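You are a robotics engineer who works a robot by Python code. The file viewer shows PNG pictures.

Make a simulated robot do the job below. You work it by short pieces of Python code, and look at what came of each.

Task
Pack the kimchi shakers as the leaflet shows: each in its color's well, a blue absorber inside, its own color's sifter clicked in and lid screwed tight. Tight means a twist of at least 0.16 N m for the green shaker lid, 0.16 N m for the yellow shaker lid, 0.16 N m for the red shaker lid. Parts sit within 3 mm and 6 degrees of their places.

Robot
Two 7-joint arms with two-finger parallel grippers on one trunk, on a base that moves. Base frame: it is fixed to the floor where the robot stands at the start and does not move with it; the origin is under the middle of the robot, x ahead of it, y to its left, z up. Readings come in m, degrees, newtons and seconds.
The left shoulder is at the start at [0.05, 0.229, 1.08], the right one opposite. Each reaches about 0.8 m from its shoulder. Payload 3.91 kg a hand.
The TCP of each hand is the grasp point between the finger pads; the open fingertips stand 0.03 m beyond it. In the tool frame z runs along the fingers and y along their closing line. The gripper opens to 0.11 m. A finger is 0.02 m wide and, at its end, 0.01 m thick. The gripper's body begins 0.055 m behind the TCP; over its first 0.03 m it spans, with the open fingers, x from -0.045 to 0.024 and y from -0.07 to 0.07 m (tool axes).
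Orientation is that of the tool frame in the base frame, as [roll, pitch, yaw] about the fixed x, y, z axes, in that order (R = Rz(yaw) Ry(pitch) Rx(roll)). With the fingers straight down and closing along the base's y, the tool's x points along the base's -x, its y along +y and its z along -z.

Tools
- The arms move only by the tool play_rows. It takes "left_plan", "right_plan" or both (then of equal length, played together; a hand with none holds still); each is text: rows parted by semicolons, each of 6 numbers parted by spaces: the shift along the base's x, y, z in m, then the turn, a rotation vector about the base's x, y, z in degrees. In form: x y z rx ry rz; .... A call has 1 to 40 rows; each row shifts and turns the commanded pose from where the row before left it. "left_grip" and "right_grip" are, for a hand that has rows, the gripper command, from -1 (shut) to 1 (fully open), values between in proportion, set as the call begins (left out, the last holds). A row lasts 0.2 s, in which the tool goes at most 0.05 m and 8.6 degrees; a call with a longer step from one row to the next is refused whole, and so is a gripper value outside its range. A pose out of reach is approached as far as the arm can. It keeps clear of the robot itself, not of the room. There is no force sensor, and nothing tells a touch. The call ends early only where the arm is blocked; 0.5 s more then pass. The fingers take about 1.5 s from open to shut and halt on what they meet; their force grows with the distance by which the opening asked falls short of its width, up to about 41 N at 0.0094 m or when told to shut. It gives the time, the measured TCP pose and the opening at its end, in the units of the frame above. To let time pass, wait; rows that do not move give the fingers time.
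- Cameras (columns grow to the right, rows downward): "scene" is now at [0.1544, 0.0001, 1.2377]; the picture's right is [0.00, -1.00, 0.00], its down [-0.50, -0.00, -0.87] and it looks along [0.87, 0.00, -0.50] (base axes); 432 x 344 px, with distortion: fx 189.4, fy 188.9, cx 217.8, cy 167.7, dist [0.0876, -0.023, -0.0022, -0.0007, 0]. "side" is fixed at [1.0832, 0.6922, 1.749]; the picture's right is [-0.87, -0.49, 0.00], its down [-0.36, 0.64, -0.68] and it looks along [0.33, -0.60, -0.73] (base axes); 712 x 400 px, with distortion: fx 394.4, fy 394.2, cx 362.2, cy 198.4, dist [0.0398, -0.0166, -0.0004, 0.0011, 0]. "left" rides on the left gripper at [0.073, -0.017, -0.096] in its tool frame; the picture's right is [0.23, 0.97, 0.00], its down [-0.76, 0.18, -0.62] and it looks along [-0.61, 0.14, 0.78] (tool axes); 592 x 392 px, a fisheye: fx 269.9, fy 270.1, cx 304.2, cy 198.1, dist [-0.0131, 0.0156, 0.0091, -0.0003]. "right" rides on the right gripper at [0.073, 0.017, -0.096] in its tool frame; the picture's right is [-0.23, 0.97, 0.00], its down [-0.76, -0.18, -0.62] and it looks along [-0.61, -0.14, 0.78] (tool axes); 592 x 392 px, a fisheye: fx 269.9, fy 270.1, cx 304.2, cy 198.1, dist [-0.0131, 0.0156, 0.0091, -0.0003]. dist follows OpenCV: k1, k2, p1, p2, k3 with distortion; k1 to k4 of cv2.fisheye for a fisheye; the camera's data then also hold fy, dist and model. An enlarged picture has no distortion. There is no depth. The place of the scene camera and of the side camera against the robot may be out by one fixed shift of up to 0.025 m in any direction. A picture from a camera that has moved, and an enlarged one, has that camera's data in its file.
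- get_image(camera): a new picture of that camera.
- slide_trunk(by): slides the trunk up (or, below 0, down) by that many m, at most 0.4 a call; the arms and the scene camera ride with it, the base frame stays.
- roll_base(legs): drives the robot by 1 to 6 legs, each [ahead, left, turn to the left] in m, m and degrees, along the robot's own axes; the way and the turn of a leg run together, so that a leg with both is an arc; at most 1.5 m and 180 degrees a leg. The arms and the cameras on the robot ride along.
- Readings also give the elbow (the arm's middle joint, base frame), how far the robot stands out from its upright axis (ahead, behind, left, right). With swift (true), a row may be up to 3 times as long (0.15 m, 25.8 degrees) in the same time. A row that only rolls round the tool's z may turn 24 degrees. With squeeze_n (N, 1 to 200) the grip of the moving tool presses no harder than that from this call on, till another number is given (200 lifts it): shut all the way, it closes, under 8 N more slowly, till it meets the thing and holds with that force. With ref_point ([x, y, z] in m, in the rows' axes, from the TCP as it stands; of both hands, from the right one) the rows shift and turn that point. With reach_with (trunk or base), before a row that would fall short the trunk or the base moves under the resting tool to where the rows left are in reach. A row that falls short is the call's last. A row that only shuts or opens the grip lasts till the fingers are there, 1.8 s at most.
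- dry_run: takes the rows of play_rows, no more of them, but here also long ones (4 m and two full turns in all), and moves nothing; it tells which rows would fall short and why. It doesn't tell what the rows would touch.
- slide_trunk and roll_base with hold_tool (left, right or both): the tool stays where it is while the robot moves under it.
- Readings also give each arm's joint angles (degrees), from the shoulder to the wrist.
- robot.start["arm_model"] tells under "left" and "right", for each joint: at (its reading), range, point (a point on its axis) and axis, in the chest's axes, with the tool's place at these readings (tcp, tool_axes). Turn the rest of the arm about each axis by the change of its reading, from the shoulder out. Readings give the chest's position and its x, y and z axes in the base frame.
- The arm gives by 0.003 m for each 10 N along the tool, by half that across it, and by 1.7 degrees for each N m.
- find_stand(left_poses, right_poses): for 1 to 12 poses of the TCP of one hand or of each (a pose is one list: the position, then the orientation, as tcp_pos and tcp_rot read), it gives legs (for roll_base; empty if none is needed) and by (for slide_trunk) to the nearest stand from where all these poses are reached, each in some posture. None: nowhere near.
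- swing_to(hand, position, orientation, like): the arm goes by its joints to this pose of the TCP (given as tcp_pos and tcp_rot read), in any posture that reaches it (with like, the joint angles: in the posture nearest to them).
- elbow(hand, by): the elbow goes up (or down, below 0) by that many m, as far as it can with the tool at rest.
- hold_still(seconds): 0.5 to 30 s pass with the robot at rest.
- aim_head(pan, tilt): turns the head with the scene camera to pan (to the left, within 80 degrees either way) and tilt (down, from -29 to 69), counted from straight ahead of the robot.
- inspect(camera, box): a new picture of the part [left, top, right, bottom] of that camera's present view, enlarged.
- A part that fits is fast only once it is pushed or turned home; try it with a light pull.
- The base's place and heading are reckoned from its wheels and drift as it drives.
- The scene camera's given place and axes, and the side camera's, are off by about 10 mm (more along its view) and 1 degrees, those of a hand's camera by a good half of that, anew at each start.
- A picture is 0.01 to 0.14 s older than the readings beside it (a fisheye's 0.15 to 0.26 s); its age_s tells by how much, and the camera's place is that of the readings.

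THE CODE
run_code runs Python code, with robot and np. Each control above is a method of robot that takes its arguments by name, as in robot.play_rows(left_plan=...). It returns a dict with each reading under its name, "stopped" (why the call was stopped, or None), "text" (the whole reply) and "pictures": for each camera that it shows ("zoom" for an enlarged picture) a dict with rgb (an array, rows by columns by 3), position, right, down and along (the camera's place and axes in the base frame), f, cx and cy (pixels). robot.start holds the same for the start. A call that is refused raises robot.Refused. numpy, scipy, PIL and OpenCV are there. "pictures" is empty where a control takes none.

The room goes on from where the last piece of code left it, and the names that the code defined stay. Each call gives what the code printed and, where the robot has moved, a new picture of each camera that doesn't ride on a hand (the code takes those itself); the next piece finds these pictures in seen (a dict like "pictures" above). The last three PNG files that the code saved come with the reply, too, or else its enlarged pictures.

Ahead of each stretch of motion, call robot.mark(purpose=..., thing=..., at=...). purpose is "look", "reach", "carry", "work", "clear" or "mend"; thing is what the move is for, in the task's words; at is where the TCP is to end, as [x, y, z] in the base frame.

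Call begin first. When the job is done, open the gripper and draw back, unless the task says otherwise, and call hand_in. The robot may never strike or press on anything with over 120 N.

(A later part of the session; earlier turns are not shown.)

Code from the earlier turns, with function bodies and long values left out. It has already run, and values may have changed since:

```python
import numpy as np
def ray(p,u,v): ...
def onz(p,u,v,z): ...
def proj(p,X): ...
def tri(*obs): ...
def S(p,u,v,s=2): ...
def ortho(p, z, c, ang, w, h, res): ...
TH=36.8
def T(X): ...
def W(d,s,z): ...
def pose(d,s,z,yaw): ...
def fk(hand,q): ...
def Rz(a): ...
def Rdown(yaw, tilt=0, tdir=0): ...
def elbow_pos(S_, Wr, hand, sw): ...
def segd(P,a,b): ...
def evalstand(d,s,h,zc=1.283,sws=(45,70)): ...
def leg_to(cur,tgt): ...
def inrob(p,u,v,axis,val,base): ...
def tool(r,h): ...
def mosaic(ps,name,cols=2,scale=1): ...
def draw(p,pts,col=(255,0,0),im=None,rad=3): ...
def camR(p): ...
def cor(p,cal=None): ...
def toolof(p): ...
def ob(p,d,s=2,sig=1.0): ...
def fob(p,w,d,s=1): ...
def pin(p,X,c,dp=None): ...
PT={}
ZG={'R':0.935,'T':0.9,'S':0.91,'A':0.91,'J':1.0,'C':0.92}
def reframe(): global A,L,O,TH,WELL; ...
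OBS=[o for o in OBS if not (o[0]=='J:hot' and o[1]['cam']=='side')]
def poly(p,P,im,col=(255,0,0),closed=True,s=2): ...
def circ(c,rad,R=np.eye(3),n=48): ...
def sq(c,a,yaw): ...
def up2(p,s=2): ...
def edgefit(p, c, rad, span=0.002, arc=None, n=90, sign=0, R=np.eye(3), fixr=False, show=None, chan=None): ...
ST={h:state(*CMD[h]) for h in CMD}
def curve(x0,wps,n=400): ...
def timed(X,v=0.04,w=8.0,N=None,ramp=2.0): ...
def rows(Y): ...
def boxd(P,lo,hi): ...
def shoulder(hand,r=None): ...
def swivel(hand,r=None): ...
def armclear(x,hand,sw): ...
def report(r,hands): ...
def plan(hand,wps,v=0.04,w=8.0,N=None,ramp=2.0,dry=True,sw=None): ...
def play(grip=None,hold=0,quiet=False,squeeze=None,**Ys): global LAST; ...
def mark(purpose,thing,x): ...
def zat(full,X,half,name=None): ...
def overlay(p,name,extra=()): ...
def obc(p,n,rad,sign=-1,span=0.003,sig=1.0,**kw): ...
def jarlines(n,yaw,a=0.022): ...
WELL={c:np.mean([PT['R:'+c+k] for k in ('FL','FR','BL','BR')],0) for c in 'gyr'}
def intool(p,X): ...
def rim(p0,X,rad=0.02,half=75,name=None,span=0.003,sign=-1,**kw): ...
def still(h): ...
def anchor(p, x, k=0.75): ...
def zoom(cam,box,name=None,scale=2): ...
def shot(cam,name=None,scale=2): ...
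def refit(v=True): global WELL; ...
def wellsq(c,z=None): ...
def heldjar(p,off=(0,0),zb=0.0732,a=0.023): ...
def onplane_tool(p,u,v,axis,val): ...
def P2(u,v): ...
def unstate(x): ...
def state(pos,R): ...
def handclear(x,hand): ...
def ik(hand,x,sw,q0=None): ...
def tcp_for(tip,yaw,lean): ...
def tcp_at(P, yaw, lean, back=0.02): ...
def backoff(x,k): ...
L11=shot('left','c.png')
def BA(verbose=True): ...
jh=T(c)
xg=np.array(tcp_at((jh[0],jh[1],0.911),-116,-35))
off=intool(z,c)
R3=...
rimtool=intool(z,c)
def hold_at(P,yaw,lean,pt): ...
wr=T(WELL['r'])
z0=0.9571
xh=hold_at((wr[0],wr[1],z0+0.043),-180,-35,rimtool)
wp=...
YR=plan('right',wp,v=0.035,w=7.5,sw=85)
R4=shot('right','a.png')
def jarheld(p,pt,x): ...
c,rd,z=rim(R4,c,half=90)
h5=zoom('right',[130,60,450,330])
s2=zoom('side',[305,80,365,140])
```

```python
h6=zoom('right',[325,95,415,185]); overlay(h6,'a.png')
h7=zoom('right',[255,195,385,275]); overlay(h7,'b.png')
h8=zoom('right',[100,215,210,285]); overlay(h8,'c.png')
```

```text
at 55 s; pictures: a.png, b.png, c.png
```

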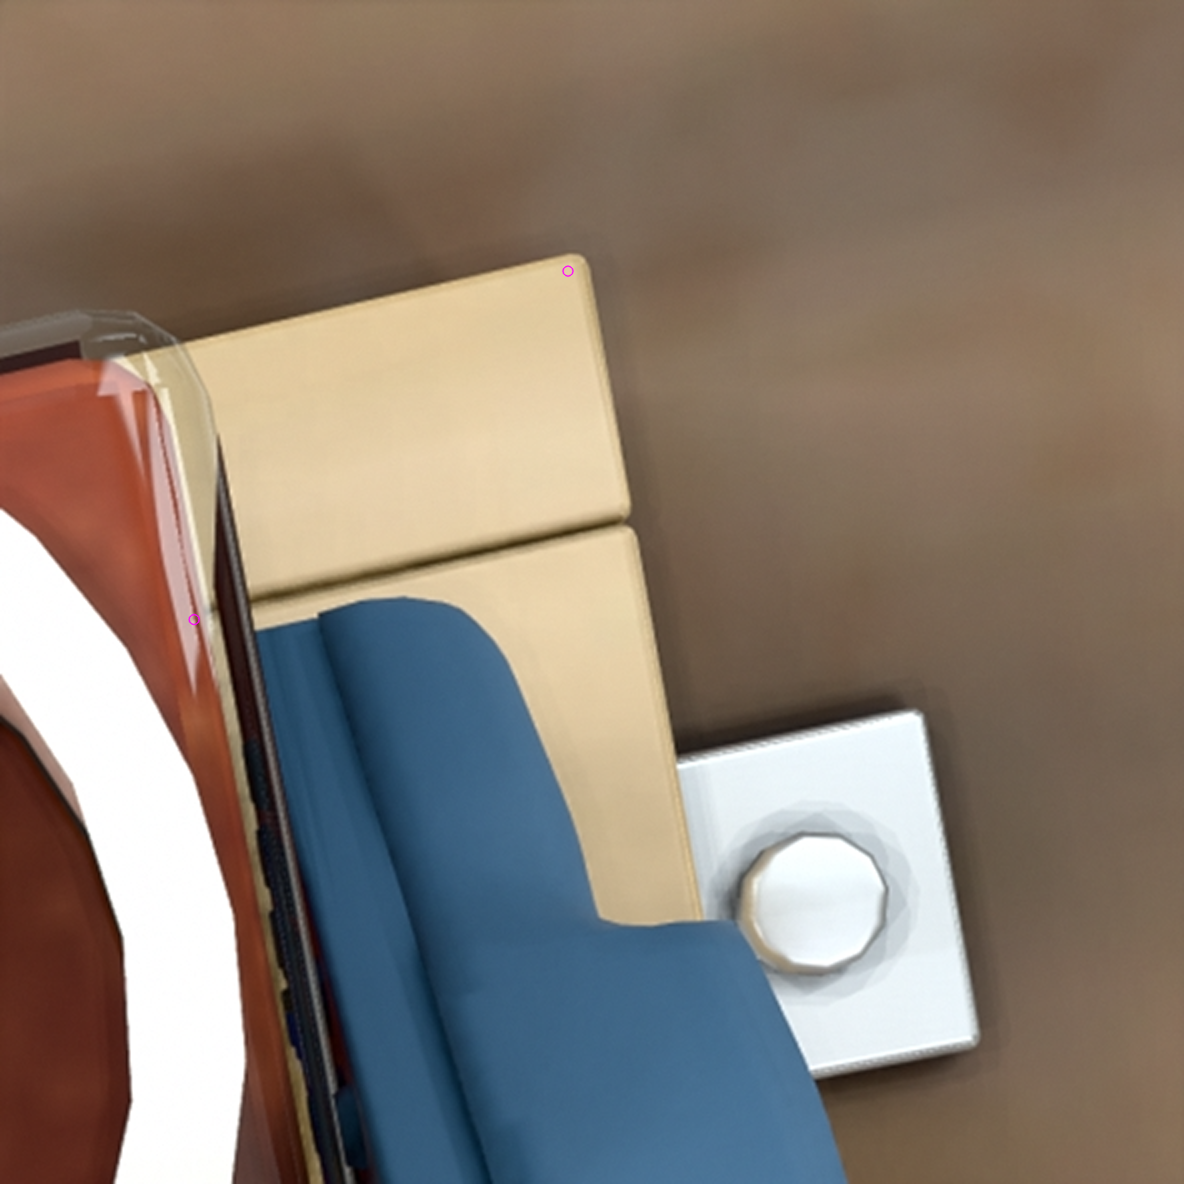

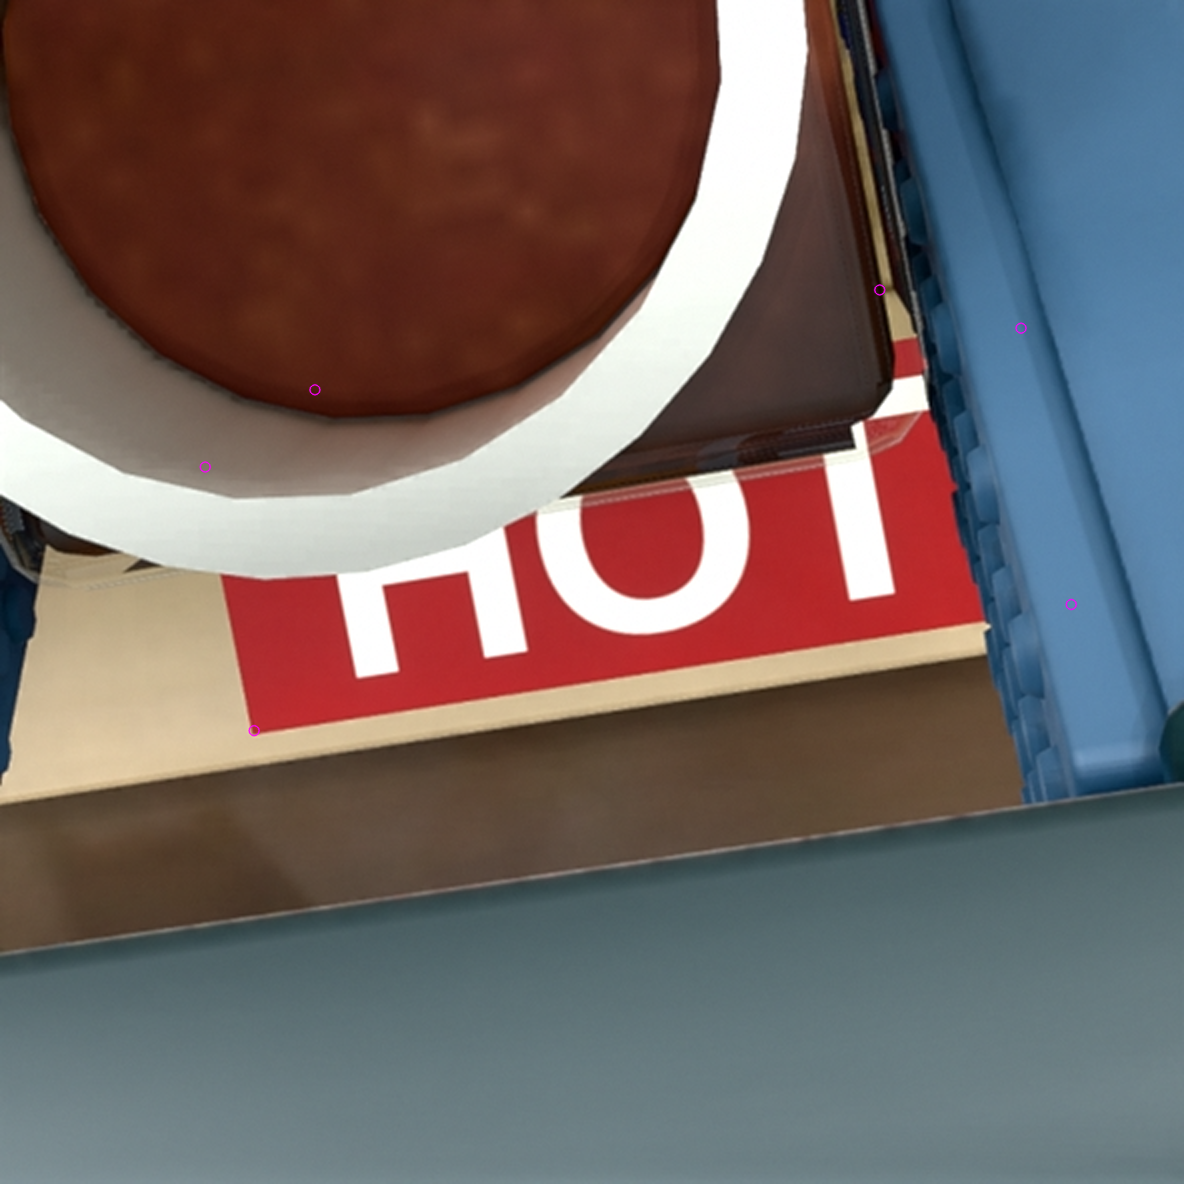

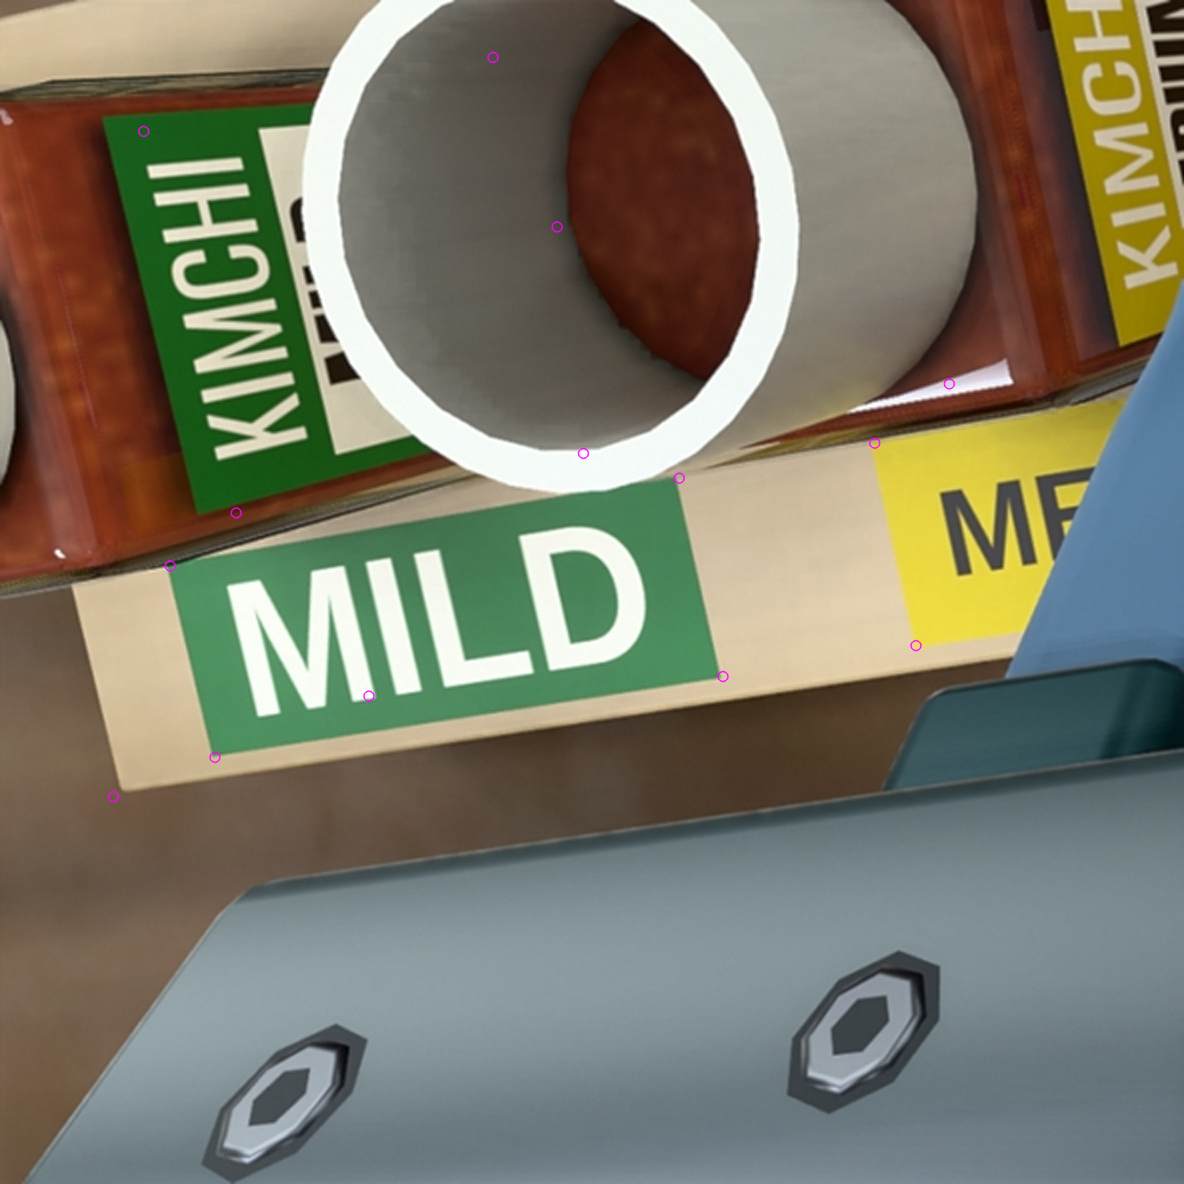

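```python
for nm,p,uv in (('seam',h6,(622,519)),('seam',h6,(260,597)),('end',h6,(637,530)),('end',h6,(700,900)),('back',h6,(560,254)),('front',h7,(985,657)),('front',h7,(5,803)),('lrFL',h7,(254,734)),('lgFL',h8,(215,756)),('lgFR',h8,(723,677)),('lyFL',h8,(916,647)),('left end',h8,(118,780))):
    print(nm,T(onz(*S(cor(p),*uv),ZG['R'])))
for k in ('lrFL','lrFR','lrBL','lrBR','rFL','rBL','rBR','rFR','BR','FR','FL','BL','lgFL','lgFR'): print(k,T(PT['R:'+k]))
print(T(c))
ob(h7,{'R:lrFL':(254,734)},sig=2); ob(h8,{'R:lgFL':(215,756),'R:lgFR':(723,677),'R:lgBR':(678,478),'R:lgBL':(170,567),'R:lyFL':(916,647)},sig=1.5)
ky=zat(R4,PT['K:y'],55); kg=zat(R4,PT['K:g'],45); obc(ky,'K:y',0.02,sig=2); obc(kg,'K:g',0.02,sig=2)
```

```text
seam [0.399  0.0928 0.8923]
seam [0.399  0.1146 0.8923]
end [0.3981 0.0921 0.8923]
end [0.3758 0.0922 0.8923]
back [0.4151 0.0937 0.8923]
front [0.3199 0.1153 0.8923]
front [0.3203 0.2005 0.8923]
lrFL [0.3229 0.1773 0.8923]
lgFL [0.3233 0.3666 0.8923]
lgFR [0.3232 0.2971 0.8923]
lyFL [0.3232 0.2724 0.8923]
left end [0.3222 0.3809 0.8923]
lrFL [0.3233 0.1773 0.8923]
lrFR [0.3231 0.1078 0.8923]
lrBL [0.3465 0.1769 0.8923]
lrBR [0.3462 0.1078 0.8923]
rFL [0.3513 0.1662 0.8923]
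rBL [0.3972 0.1664 0.8923]
rBR [0.3985 0.1187 0.8923]
rFR [0.3512 0.1183 0.8923]
BR [0.414  0.0934 0.8923]
FR [0.3202 0.093  0.8923]
FL [0.3204 0.3821 0.8923]
BL [0.4143 0.3817 0.8923]
lgFL [0.3232 0.3667 0.8923]
lgFR [0.3233 0.2972 0.8923]
[0.3746 0.1422 1.    ]
K:y right r 0.0199 e 0.00004 n 90 [0.7 0.8 0. ]
K:g right r 0.0199 e 0.00006 n 90 [1.  1.8 0. ]
at 55 s; pictures: 173_zoom.png, 174_zoom.png
```

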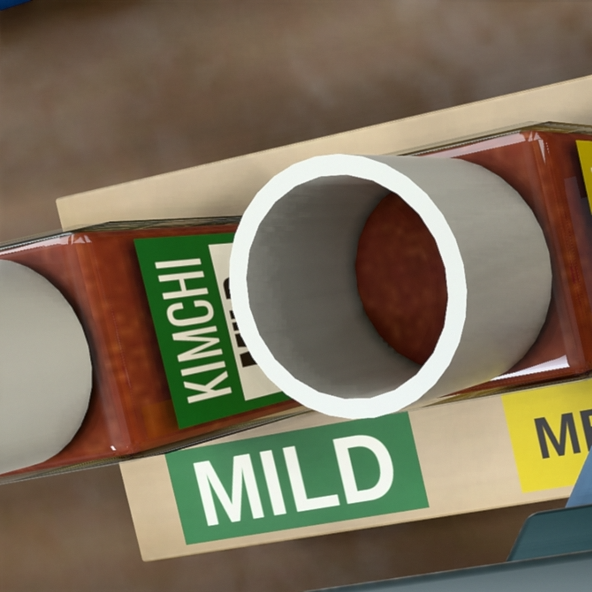

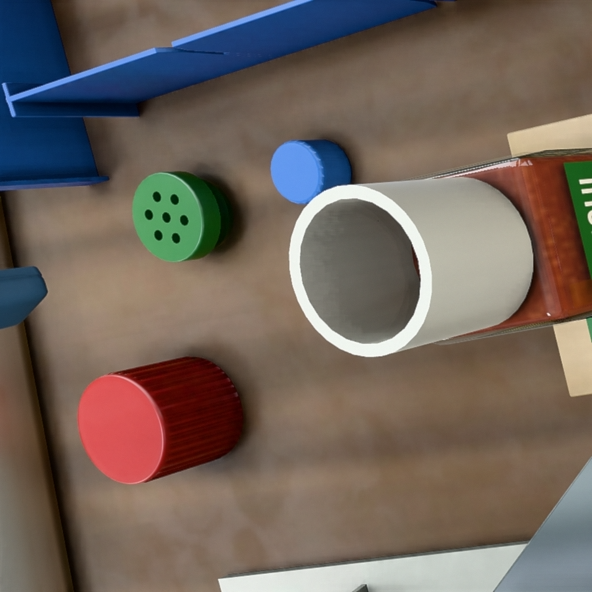

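```python
x=ST['right']+[0.0007,0.0001,0,0,0,0]
YR=plan('right',[x-[0,0,0.003,0,0,0],x-[0,0,0.008,0,0,0],x-[0,0,0.017,0,0,0]],v=0.006,dry=False)
r=play(right=YR)
R5=shot('right'); c,rd,z=rim(R5,jarheld(R5,rimtool,None),half=90)
h5=zoom('right',[130,60,450,330]); overlay(h5,'b.png',[wellsq('r')])
```

```text
right t 55.9 at [  0.3634   0.14     0.9557 179.7609 -34.7      0.3   ] err [-1.1 -2.1  1.9] [-0.24  0.3   0.3 ] w 0.0455 
   q [80.6, 21.7, -106.7, 83.9, -129.8, 47.6, 62.5] swivel 80 elbow [ 0.043 -0.041  1.219] axis-leaflet 0.090 chest z 1.2744 stopped: None
circle at [0.375  0.1422 0.9832] r 0.0199 e 0.00001 n 87 in tool [ 25.6  -0.4 -17.8]
at 56 s; pictures: scene, side, b.png
```

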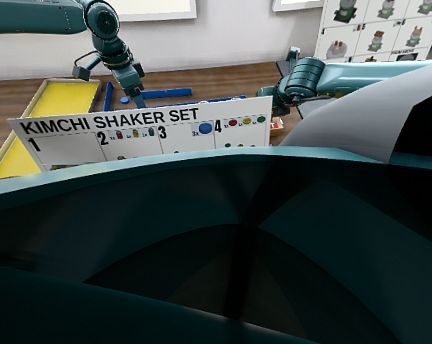

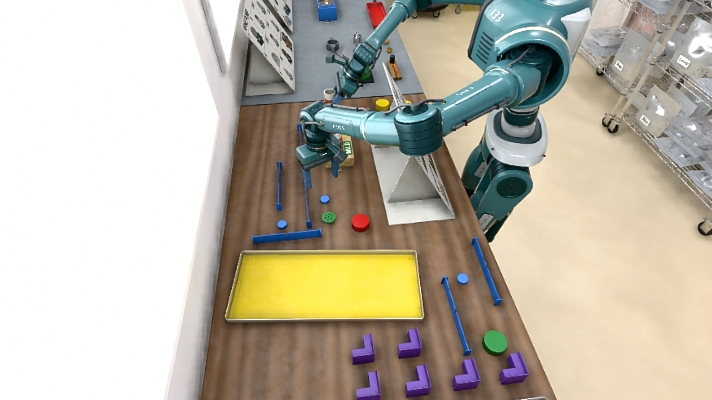

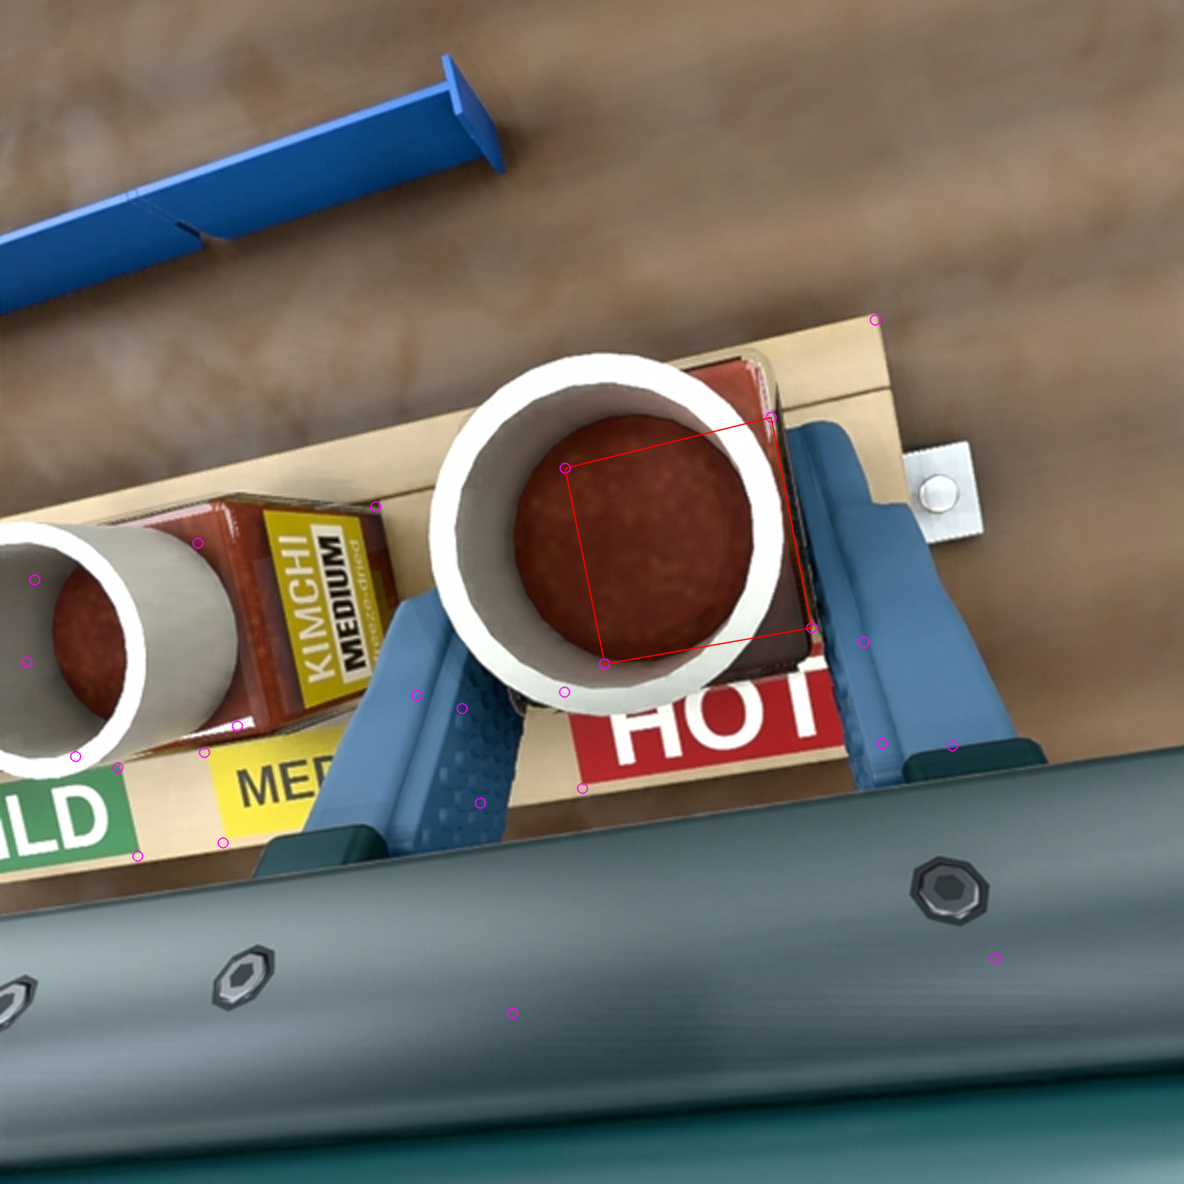

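```python
x=ST['right']-[0,0,0.0195,0,0,0]
YR=plan('right',[x],v=0.008,dry=False)
r=play(right=YR)
R5=shot('right'); c,rd,z=rim(R5,jarheld(R5,rimtool,None),half=90)
r=play(right=still('right'),grip=0.066)
R6=shot('right','a.png'); c,rd,z=rim(R6,jarheld(R6,rimtool,None),half=90)
h5=zoom('right',[130,60,450,330]); overlay(h5,'b.png',[wellsq('r')])
```

```text
right t 57.2 at [  0.3625   0.1418   0.9371 179.8609 -35.       0.1   ] err [-1.9 -0.2  2.8] [-0.14 -0.    0.1 ] w 0.0455 
   q [78.3, 20.7, -107.0, 81.8, -132.0, 46.3, 63.2] swivel 80 elbow [ 0.043 -0.039  1.209] axis-leaflet 0.092 chest z 1.2745 stopped: None
circle at [0.375  0.1422 0.9637] r 0.0199 e 0.00005 n 88 in tool [ 25.6  -0.4 -17.8]
right t 58.0 at [  0.3625   0.1413   0.9354 179.8609 -35.       0.1   ] err [-1.9 -0.7  1.1] [-0.14 -0.    0.1 ] w 0.0667 
   q [78.2, 20.7, -107.0, 81.8, -132.1, 46.2, 63.3] swivel 80 elbow [ 0.046 -0.037  1.207] axis-leaflet 0.092 chest z 1.2744 stopped: None
circle at [0.3749 0.143  0.9637] r 0.0202 e 0.00000 n 87 in tool [ 25.7  -0.7 -17.8]
at 58 s; pictures: scene, side, a.png, b.png
```

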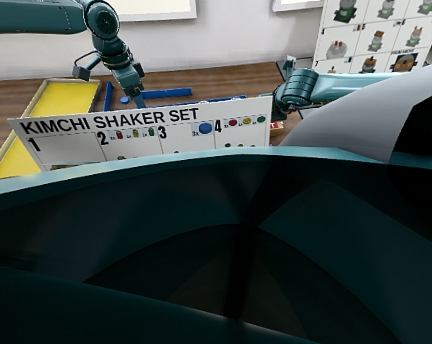

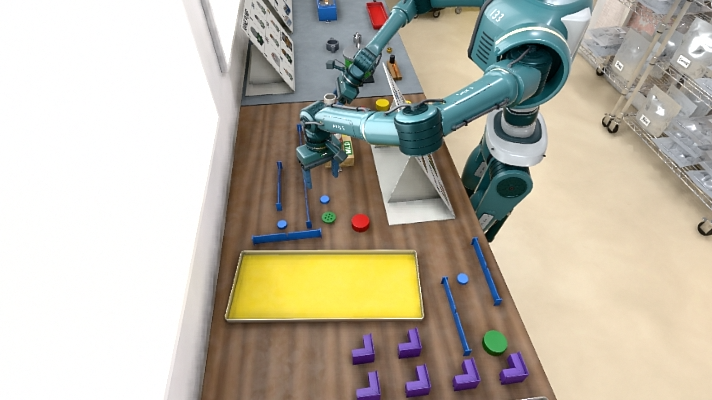

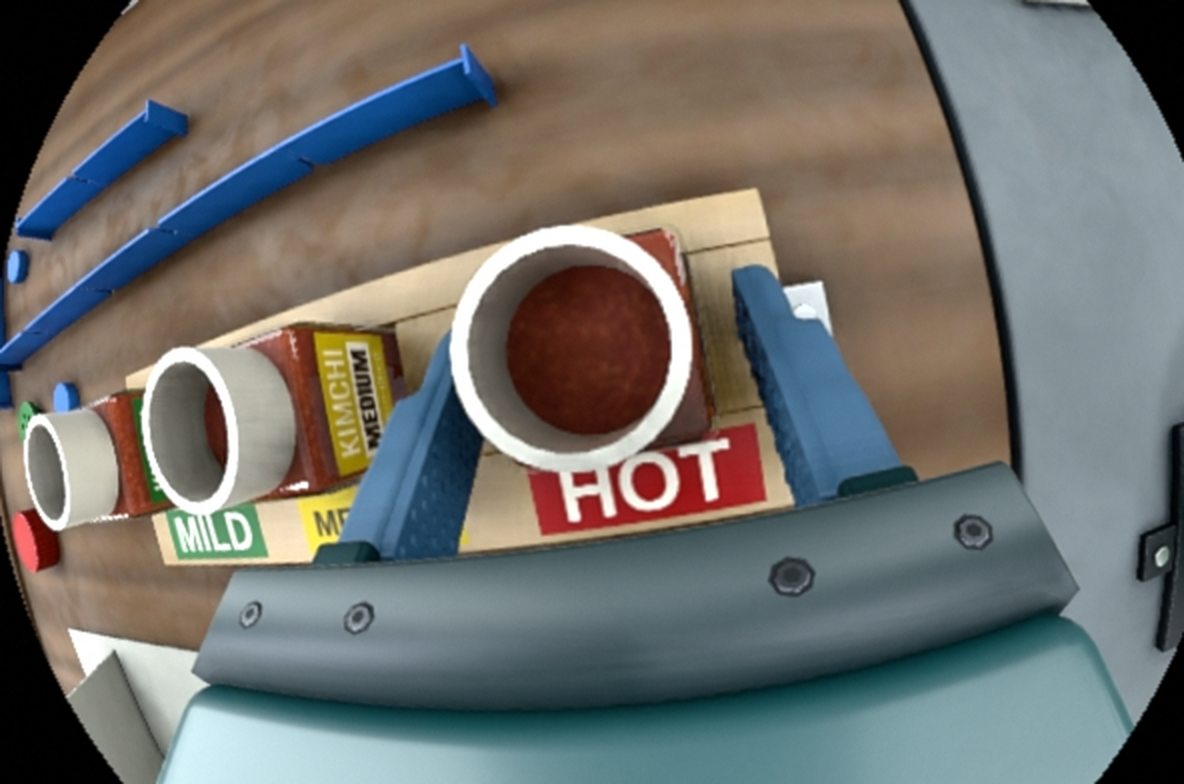

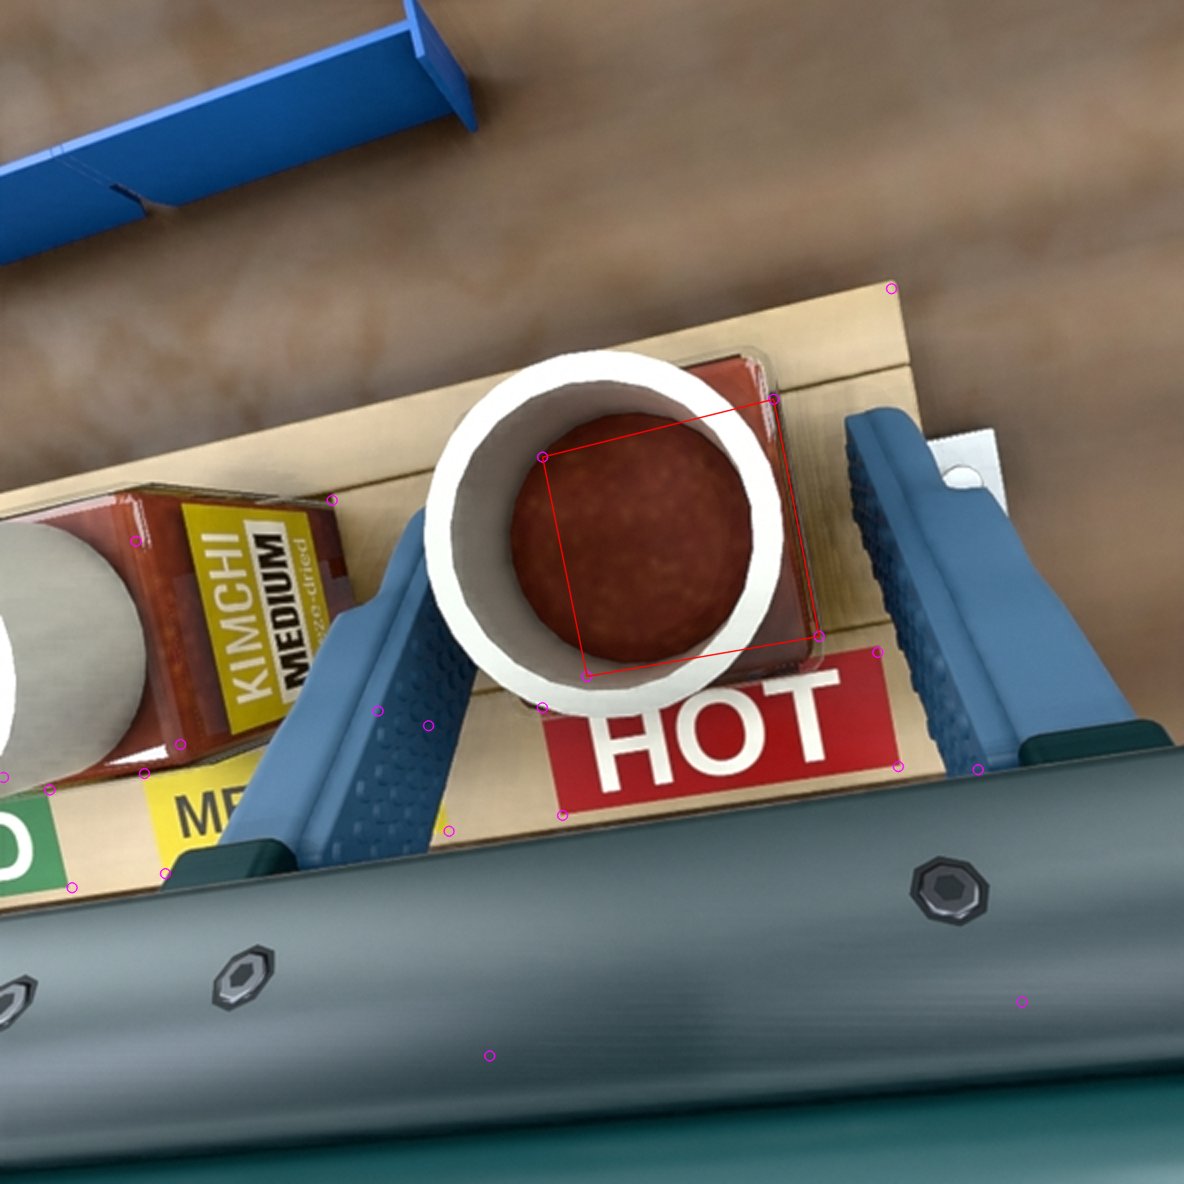

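```python
ob(h5,{'R:lrFL':(560,813),'R:lrBR':(882,647),'R:lrFR':(901,763),'R:lgFR':(67,887),'R:lgBR':(47,789)},sig=1.5)
PT['K:r']=c.copy(); obc(z,'K:r',0.02,sig=3)
refit(False); print({k:T(PT[k]) for k in ('K:g','K:y','K:r')},ZG)
ca,rd,_=rim(L11,PT['A:2'],rad=0.0133,half=40)
x=ST['right']; sy=T(PT['S:y']); a=T(ca)
YR=plan('right',[x+[-0.012,0,0.05,0,0,0],x+[-0.02,-0.005,0.11,0,0,0],(0.30,0.05,1.06,-150,-20,0),(sy[0]+0.03,sy[1]-0.01,1.04,-100,-3,0),(sy[0],sy[1],0.97,-90,0,0)],v=0.04,sw=80)
for y in YR: print(np.round(y,3),'%.3f %.3f'%(handclear(y,'right'),armclear(y,'right',80)))
YL=plan('left',[(a[0],a[1],0.94,-65),(a[0],a[1],0.8905,-65)],N=len(YR)-1,sw=80)
print(np.round(YL[:,2],3))
```

```text
K:r right r 0.0202 e 0.00004 n 87 [-0.  0.  0.]
{'g': array([0.375 , 0.3321, 0.8925]), 'y': array([0.3751, 0.2372, 0.8925]), 'r': array([0.3747, 0.1424, 0.8925])}
{'K:g': array([ 0.1663, -8.374 ,  6.0091]), 'K:y': array([ 0.1501, -4.5304,  6.0091]), 'K:r': array([ 0.0932, -0.9344,  6.0091])} {'R': np.float64(0.8924915815428138), 'T': np.float64(0.858651830891717), 'S': np.float64(0.867375480445046), 'A': np.float64(0.8657674035261188), 'J': np.float64(0.9572275986229852), 'C': np.float64(0.8780315103479166), 'K': np.float64(6.009082845503018)}
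circle at [0.4239 0.5236 0.8658] r 0.0134 e 0.00003 n 90 in tool [  1.6  -0.6 104.5]
plan right 17 rows; hand-leaflet 0.036 arm axis-leaflet 0.084 every row is in reach
[   0.364    0.142    0.934 -180.     -35.       0.   ] 0.042 0.093
[   0.362    0.142    0.944 -180.     -35.       0.   ] 0.039 0.090
[   0.356    0.142    0.973 -180.     -35.       0.   ] 0.036 0.084
[   0.349    0.14     1.012 -180.     -35.       0.   ] 0.045 0.094
[   0.338    0.124    1.041 -175.251  -32.626    0.   ] 0.046 0.131
[   0.327    0.103    1.05  -168.192  -29.096    0.   ] 0.066 0.165
[   0.316    0.083    1.054 -161.107  -25.616    0.   ] 0.089 0.193
[   0.3      0.07     1.055 -153.902  -22.394    0.   ] 0.100 0.211
[   0.28     0.062    1.055 -146.602  -19.392    0.   ] 0.099 0.222
[   0.257    0.057    1.054 -139.235  -16.56     0.   ] 0.100 0.227
[   0.232    0.056    1.052 -131.816  -13.865    0.   ] 0.106 0.228
[   0.205    0.057    1.05  -124.358  -11.282    0.   ] 0.096 0.225
[   0.177    0.059    1.045 -116.881   -8.751    0.   ] 0.077 0.221
[   0.15     0.062    1.036 -109.397   -6.244    0.   ] 0.073 0.215
[   0.124    0.065    1.02  -101.901   -3.769    0.   ] 0.067 0.209
[  0.099   0.069   0.996 -94.711  -1.455   0.   ] 0.061 0.203
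[  0.088   0.072   0.977 -91.035  -0.313   0.   ] 0.058 0.198
[  0.085   0.073   0.97  -90.      0.      0.   ] 0.057 0.196
plan left 17 rows; hand-leaflet 0.130 arm axis-leaflet 0.085 every row is in reach
[0.97  0.969 0.965 0.959 0.954 0.948 0.943 0.938 0.932 0.927 0.921 0.916
 0.911 0.905 0.9   0.895 0.892 0.89 ]
at 58 s; pictures: scene, side, 188_zoom.png
```

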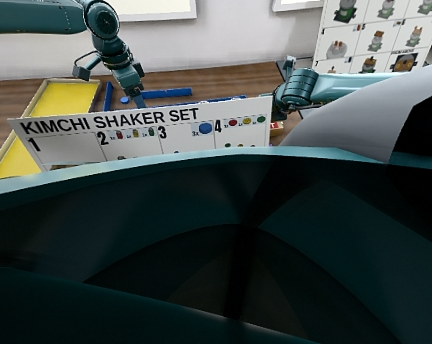

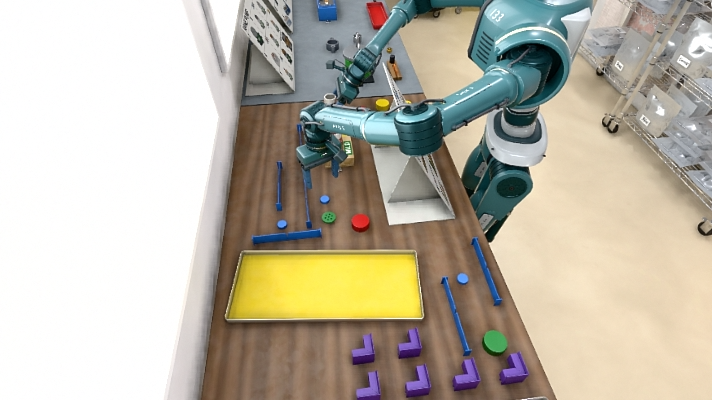

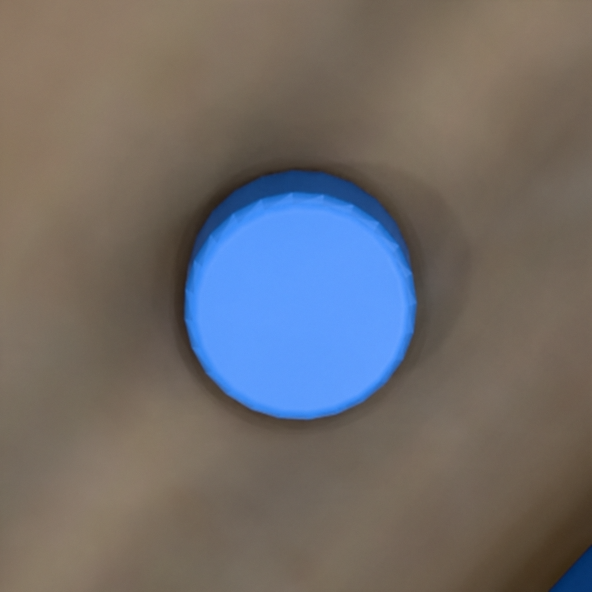

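```python
OBS[:]=[o for o in OBS if not o[0].startswith('K:')]
ZG['K']=0.9648
for k in 'gyr': PT['K:'+k]=np.array([WELL[k][0],WELL[k][1],ZG['K']])
YR=plan('right',[x+[-0.002,0,0.05,0,0,0],x+[-0.006,-0.004,0.115,0,0,0],(0.31,0.05,1.06,-150,-20,0),(sy[0]+0.03,sy[1]-0.01,1.04,-100,-3,0),(sy[0],sy[1],0.97,-90,0,0)],v=0.04,sw=80)
YL=plan('left',[(a[0],a[1],0.94,-65),(a[0],a[1],0.8905,-65)],N=len(YR)-1,sw=80)
mark('reach','blue absorber',YL[-1])
r=play(left=YL,right=YR,grip={'left':0.044})
L12=shot('left','a.png'); ca,rd,z=rim(L12,ca,rad=0.0133,half=60,name='b.png')
```

```text
plan right 17 rows; hand-leaflet 0.039 arm axis-leaflet 0.087 every row is in reach
plan left 17 rows; hand-leaflet 0.130 arm axis-leaflet 0.085 every row is in reach
left t 61.8 at [  0.4245   0.5223   0.8916 -64.9391   0.1     -0.    ] err [ 0.6 -1.3  1.1] [ 0.06  0.1  -0.  ] w 0.0439 
   q [78.0, 48.6, -107.9, 76.4, 88.2, -62.0, -15.2] swivel 74 elbow [0.235 0.711 1.221] axis-leaflet 0.095 chest z 1.2741 stopped: None
right t 61.8 at [  0.0838   0.0714   0.9701 -90.0391  -0.2     -0.2   ] err [-0.7 -2.   0.1] [-0.04 -0.2  -0.2 ] w 0.0667 
   q [89.8, 54.2, -114.3, 125.9, -105.1, 70.4, -35.9] swivel 78 elbow [-0.097 -0.144  1.264] axis-leaflet 0.199 chest z 1.2741 stopped: None
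circle at [0.4248 0.5227 0.8658] r 0.0134 e 0.00008 n 88 in tool [-0.9  0.7 24.7]
at 62 s; pictures: scene, side, a.png, b.png
```

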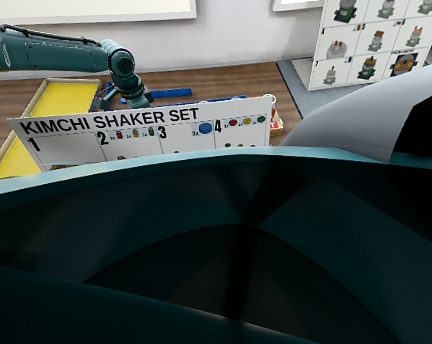

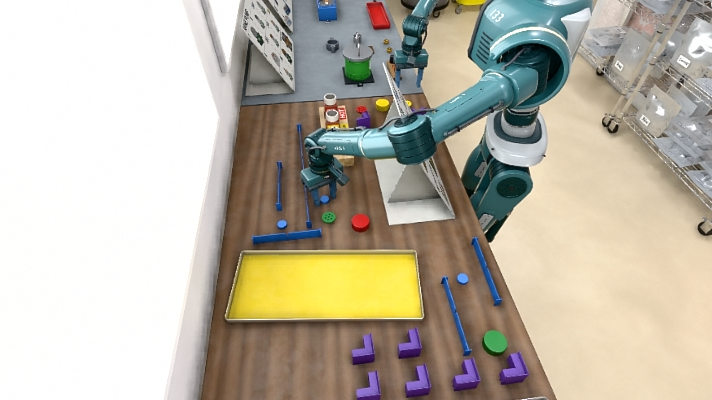

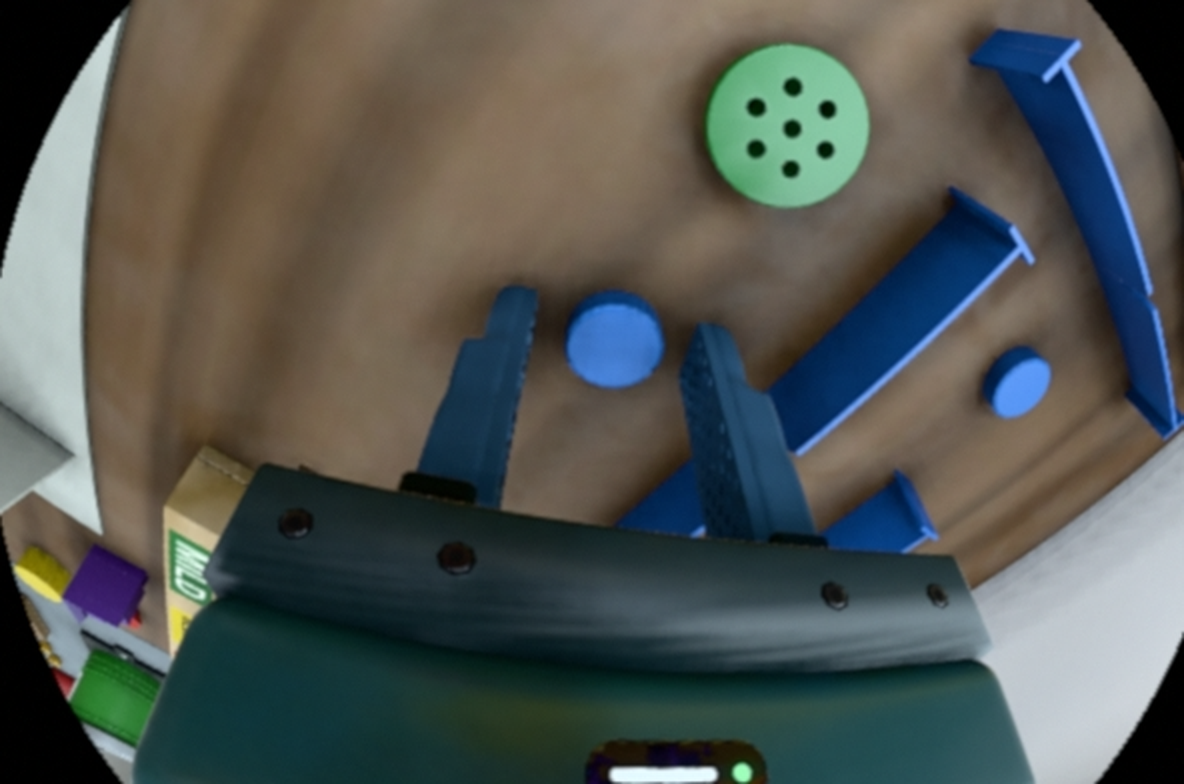

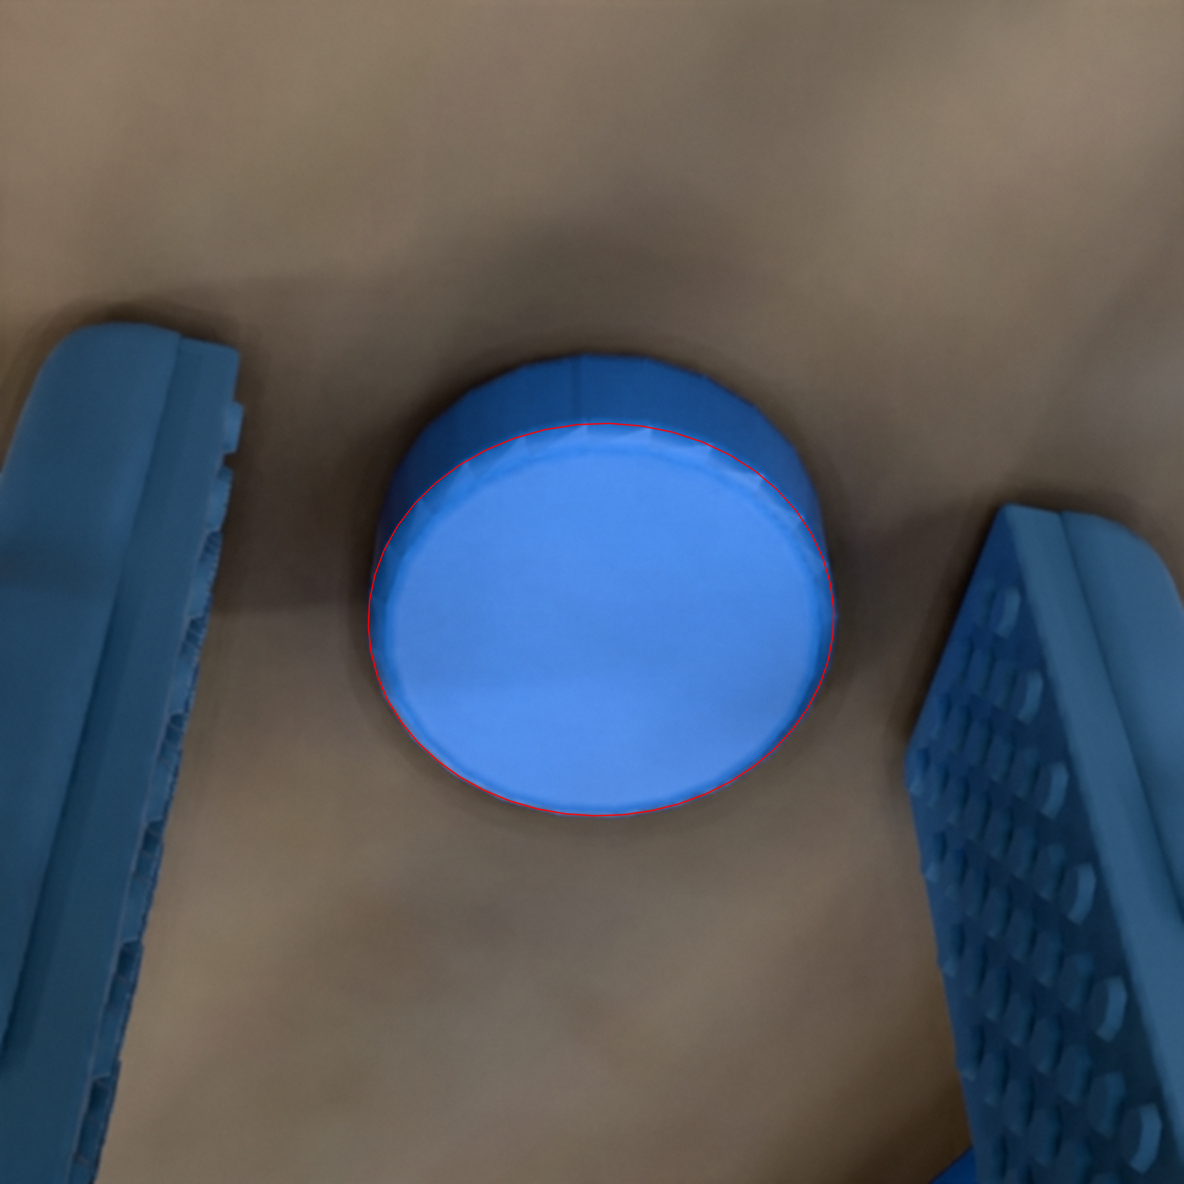

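```python
g2=zat(L12,PT['S:g'],55); obc(g2,'S:g',0.0194,sig=3); obc(z,'A:2',0.0134,sig=3)
r=play(left=still('left'),grip=0,squeeze=12)
L13=shot('left'); ca,rd,z=rim(L13,ca,rad=0.0134,half=60)
held=intool(z,ca)
def over(P,yaw,lean,pt,ztcp):
    x=hold_at((P[0],P[1],1.0),yaw,lean,pt); x[2]=ztcp; return x
x=ST['left']; xt=over(T(PT['K:g']),-75,0,held,0.9985)
mark('carry','blue absorber',xt)
Y=plan('left',[(x[0],x[1],0.95,-65),(x[0]-0.01,x[1]-0.02,1.03,-67),(xt[0],xt[1]+0.02,1.04,-75),xt],v=0.04,sw=78)
print([(round(y[1],3),round(y[2],3)) for y in Y])
assert 0.02<r['left_gripper_width']<0.03
r=play(left=Y)
L14=shot('left','a.png'); cb,rd,z=rim(L14,jarheld(L14,held,None),rad=0.0134,half=70)
ck,rd,z=rim(L14,PT['K:g'],half=70,name='b.png'); print('rim - absorber',(T(ck)-T(cb))*1000)
```

```text
S:g left r 0.0194 e 0.00005 n 90 [-0.1 -0.4  0. ]
A:2 left r 0.0134 e 0.00008 n 88 [ 0.1 -0.5  0. ]
left t 63.6 at [  0.4245   0.5224   0.8915 -64.9391   0.1     -0.    ] err [ 0.7 -1.2  1. ] [ 0.06  0.1  -0.  ] w 0.0255 
   q [78.0, 48.7, -107.9, 76.4, 88.2, -62.0, -15.2] swivel 74 elbow [0.235 0.711 1.221] axis-leaflet 0.095 chest z 1.2741 stopped: None
circle at [0.4243 0.522  0.8658] r 0.0132 e 0.00016 n 84 in tool [-1.4 -0.  24.7]
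plan left 11 rows; hand-leaflet 0.085 arm axis-leaflet 0.088 every row is in reach
[(np.float64(0.524), np.float64(0.89)), (np.float64(0.524), np.float64(0.9)), (np.float64(0.523), np.float64(0.927)), (np.float64(0.519), np.float64(0.963)), (np.float64(0.511), np.float64(0.998)), (np.float64(0.486), np.float64(1.022)), (np.float64(0.452), np.float64(1.032)), (np.float64(0.418), np.float64(1.035)), (np.float64(0.382), np.float64(1.033)), (np.float64(0.351), np.float64(1.02)), (np.float64(0.337), np.float64(1.005)), (np.float64(0.333), np.float64(0.998))]
left t 66.3 at [  0.3752   0.3329   1.0015 -74.7391   0.1      0.2   ] err [ 0.6 -0.6  3. ] [0.26 0.1  0.2 ] w 0.0252 
   q [89.1, 28.7, -104.0, 81.5, 91.6, -75.4, -1.9] swivel 80 elbow [0.272 0.604 1.26 ] axis-leaflet 0.138 chest z 1.273 stopped: None
circle at [0.3753 0.3323 0.9738] r 0.0127 e 0.00016 n 88 in tool [-1.1  0.4 24.7]
circle at [0.3749 0.3322 0.9648] r 0.0200 e 0.00030 n 70 in tool [-1.1 -0.1 33.7]
rim - absorber [-0.4349 -0.1519 -9.0236]
at 66 s; pictures: scene, side, a.png, b.png
```

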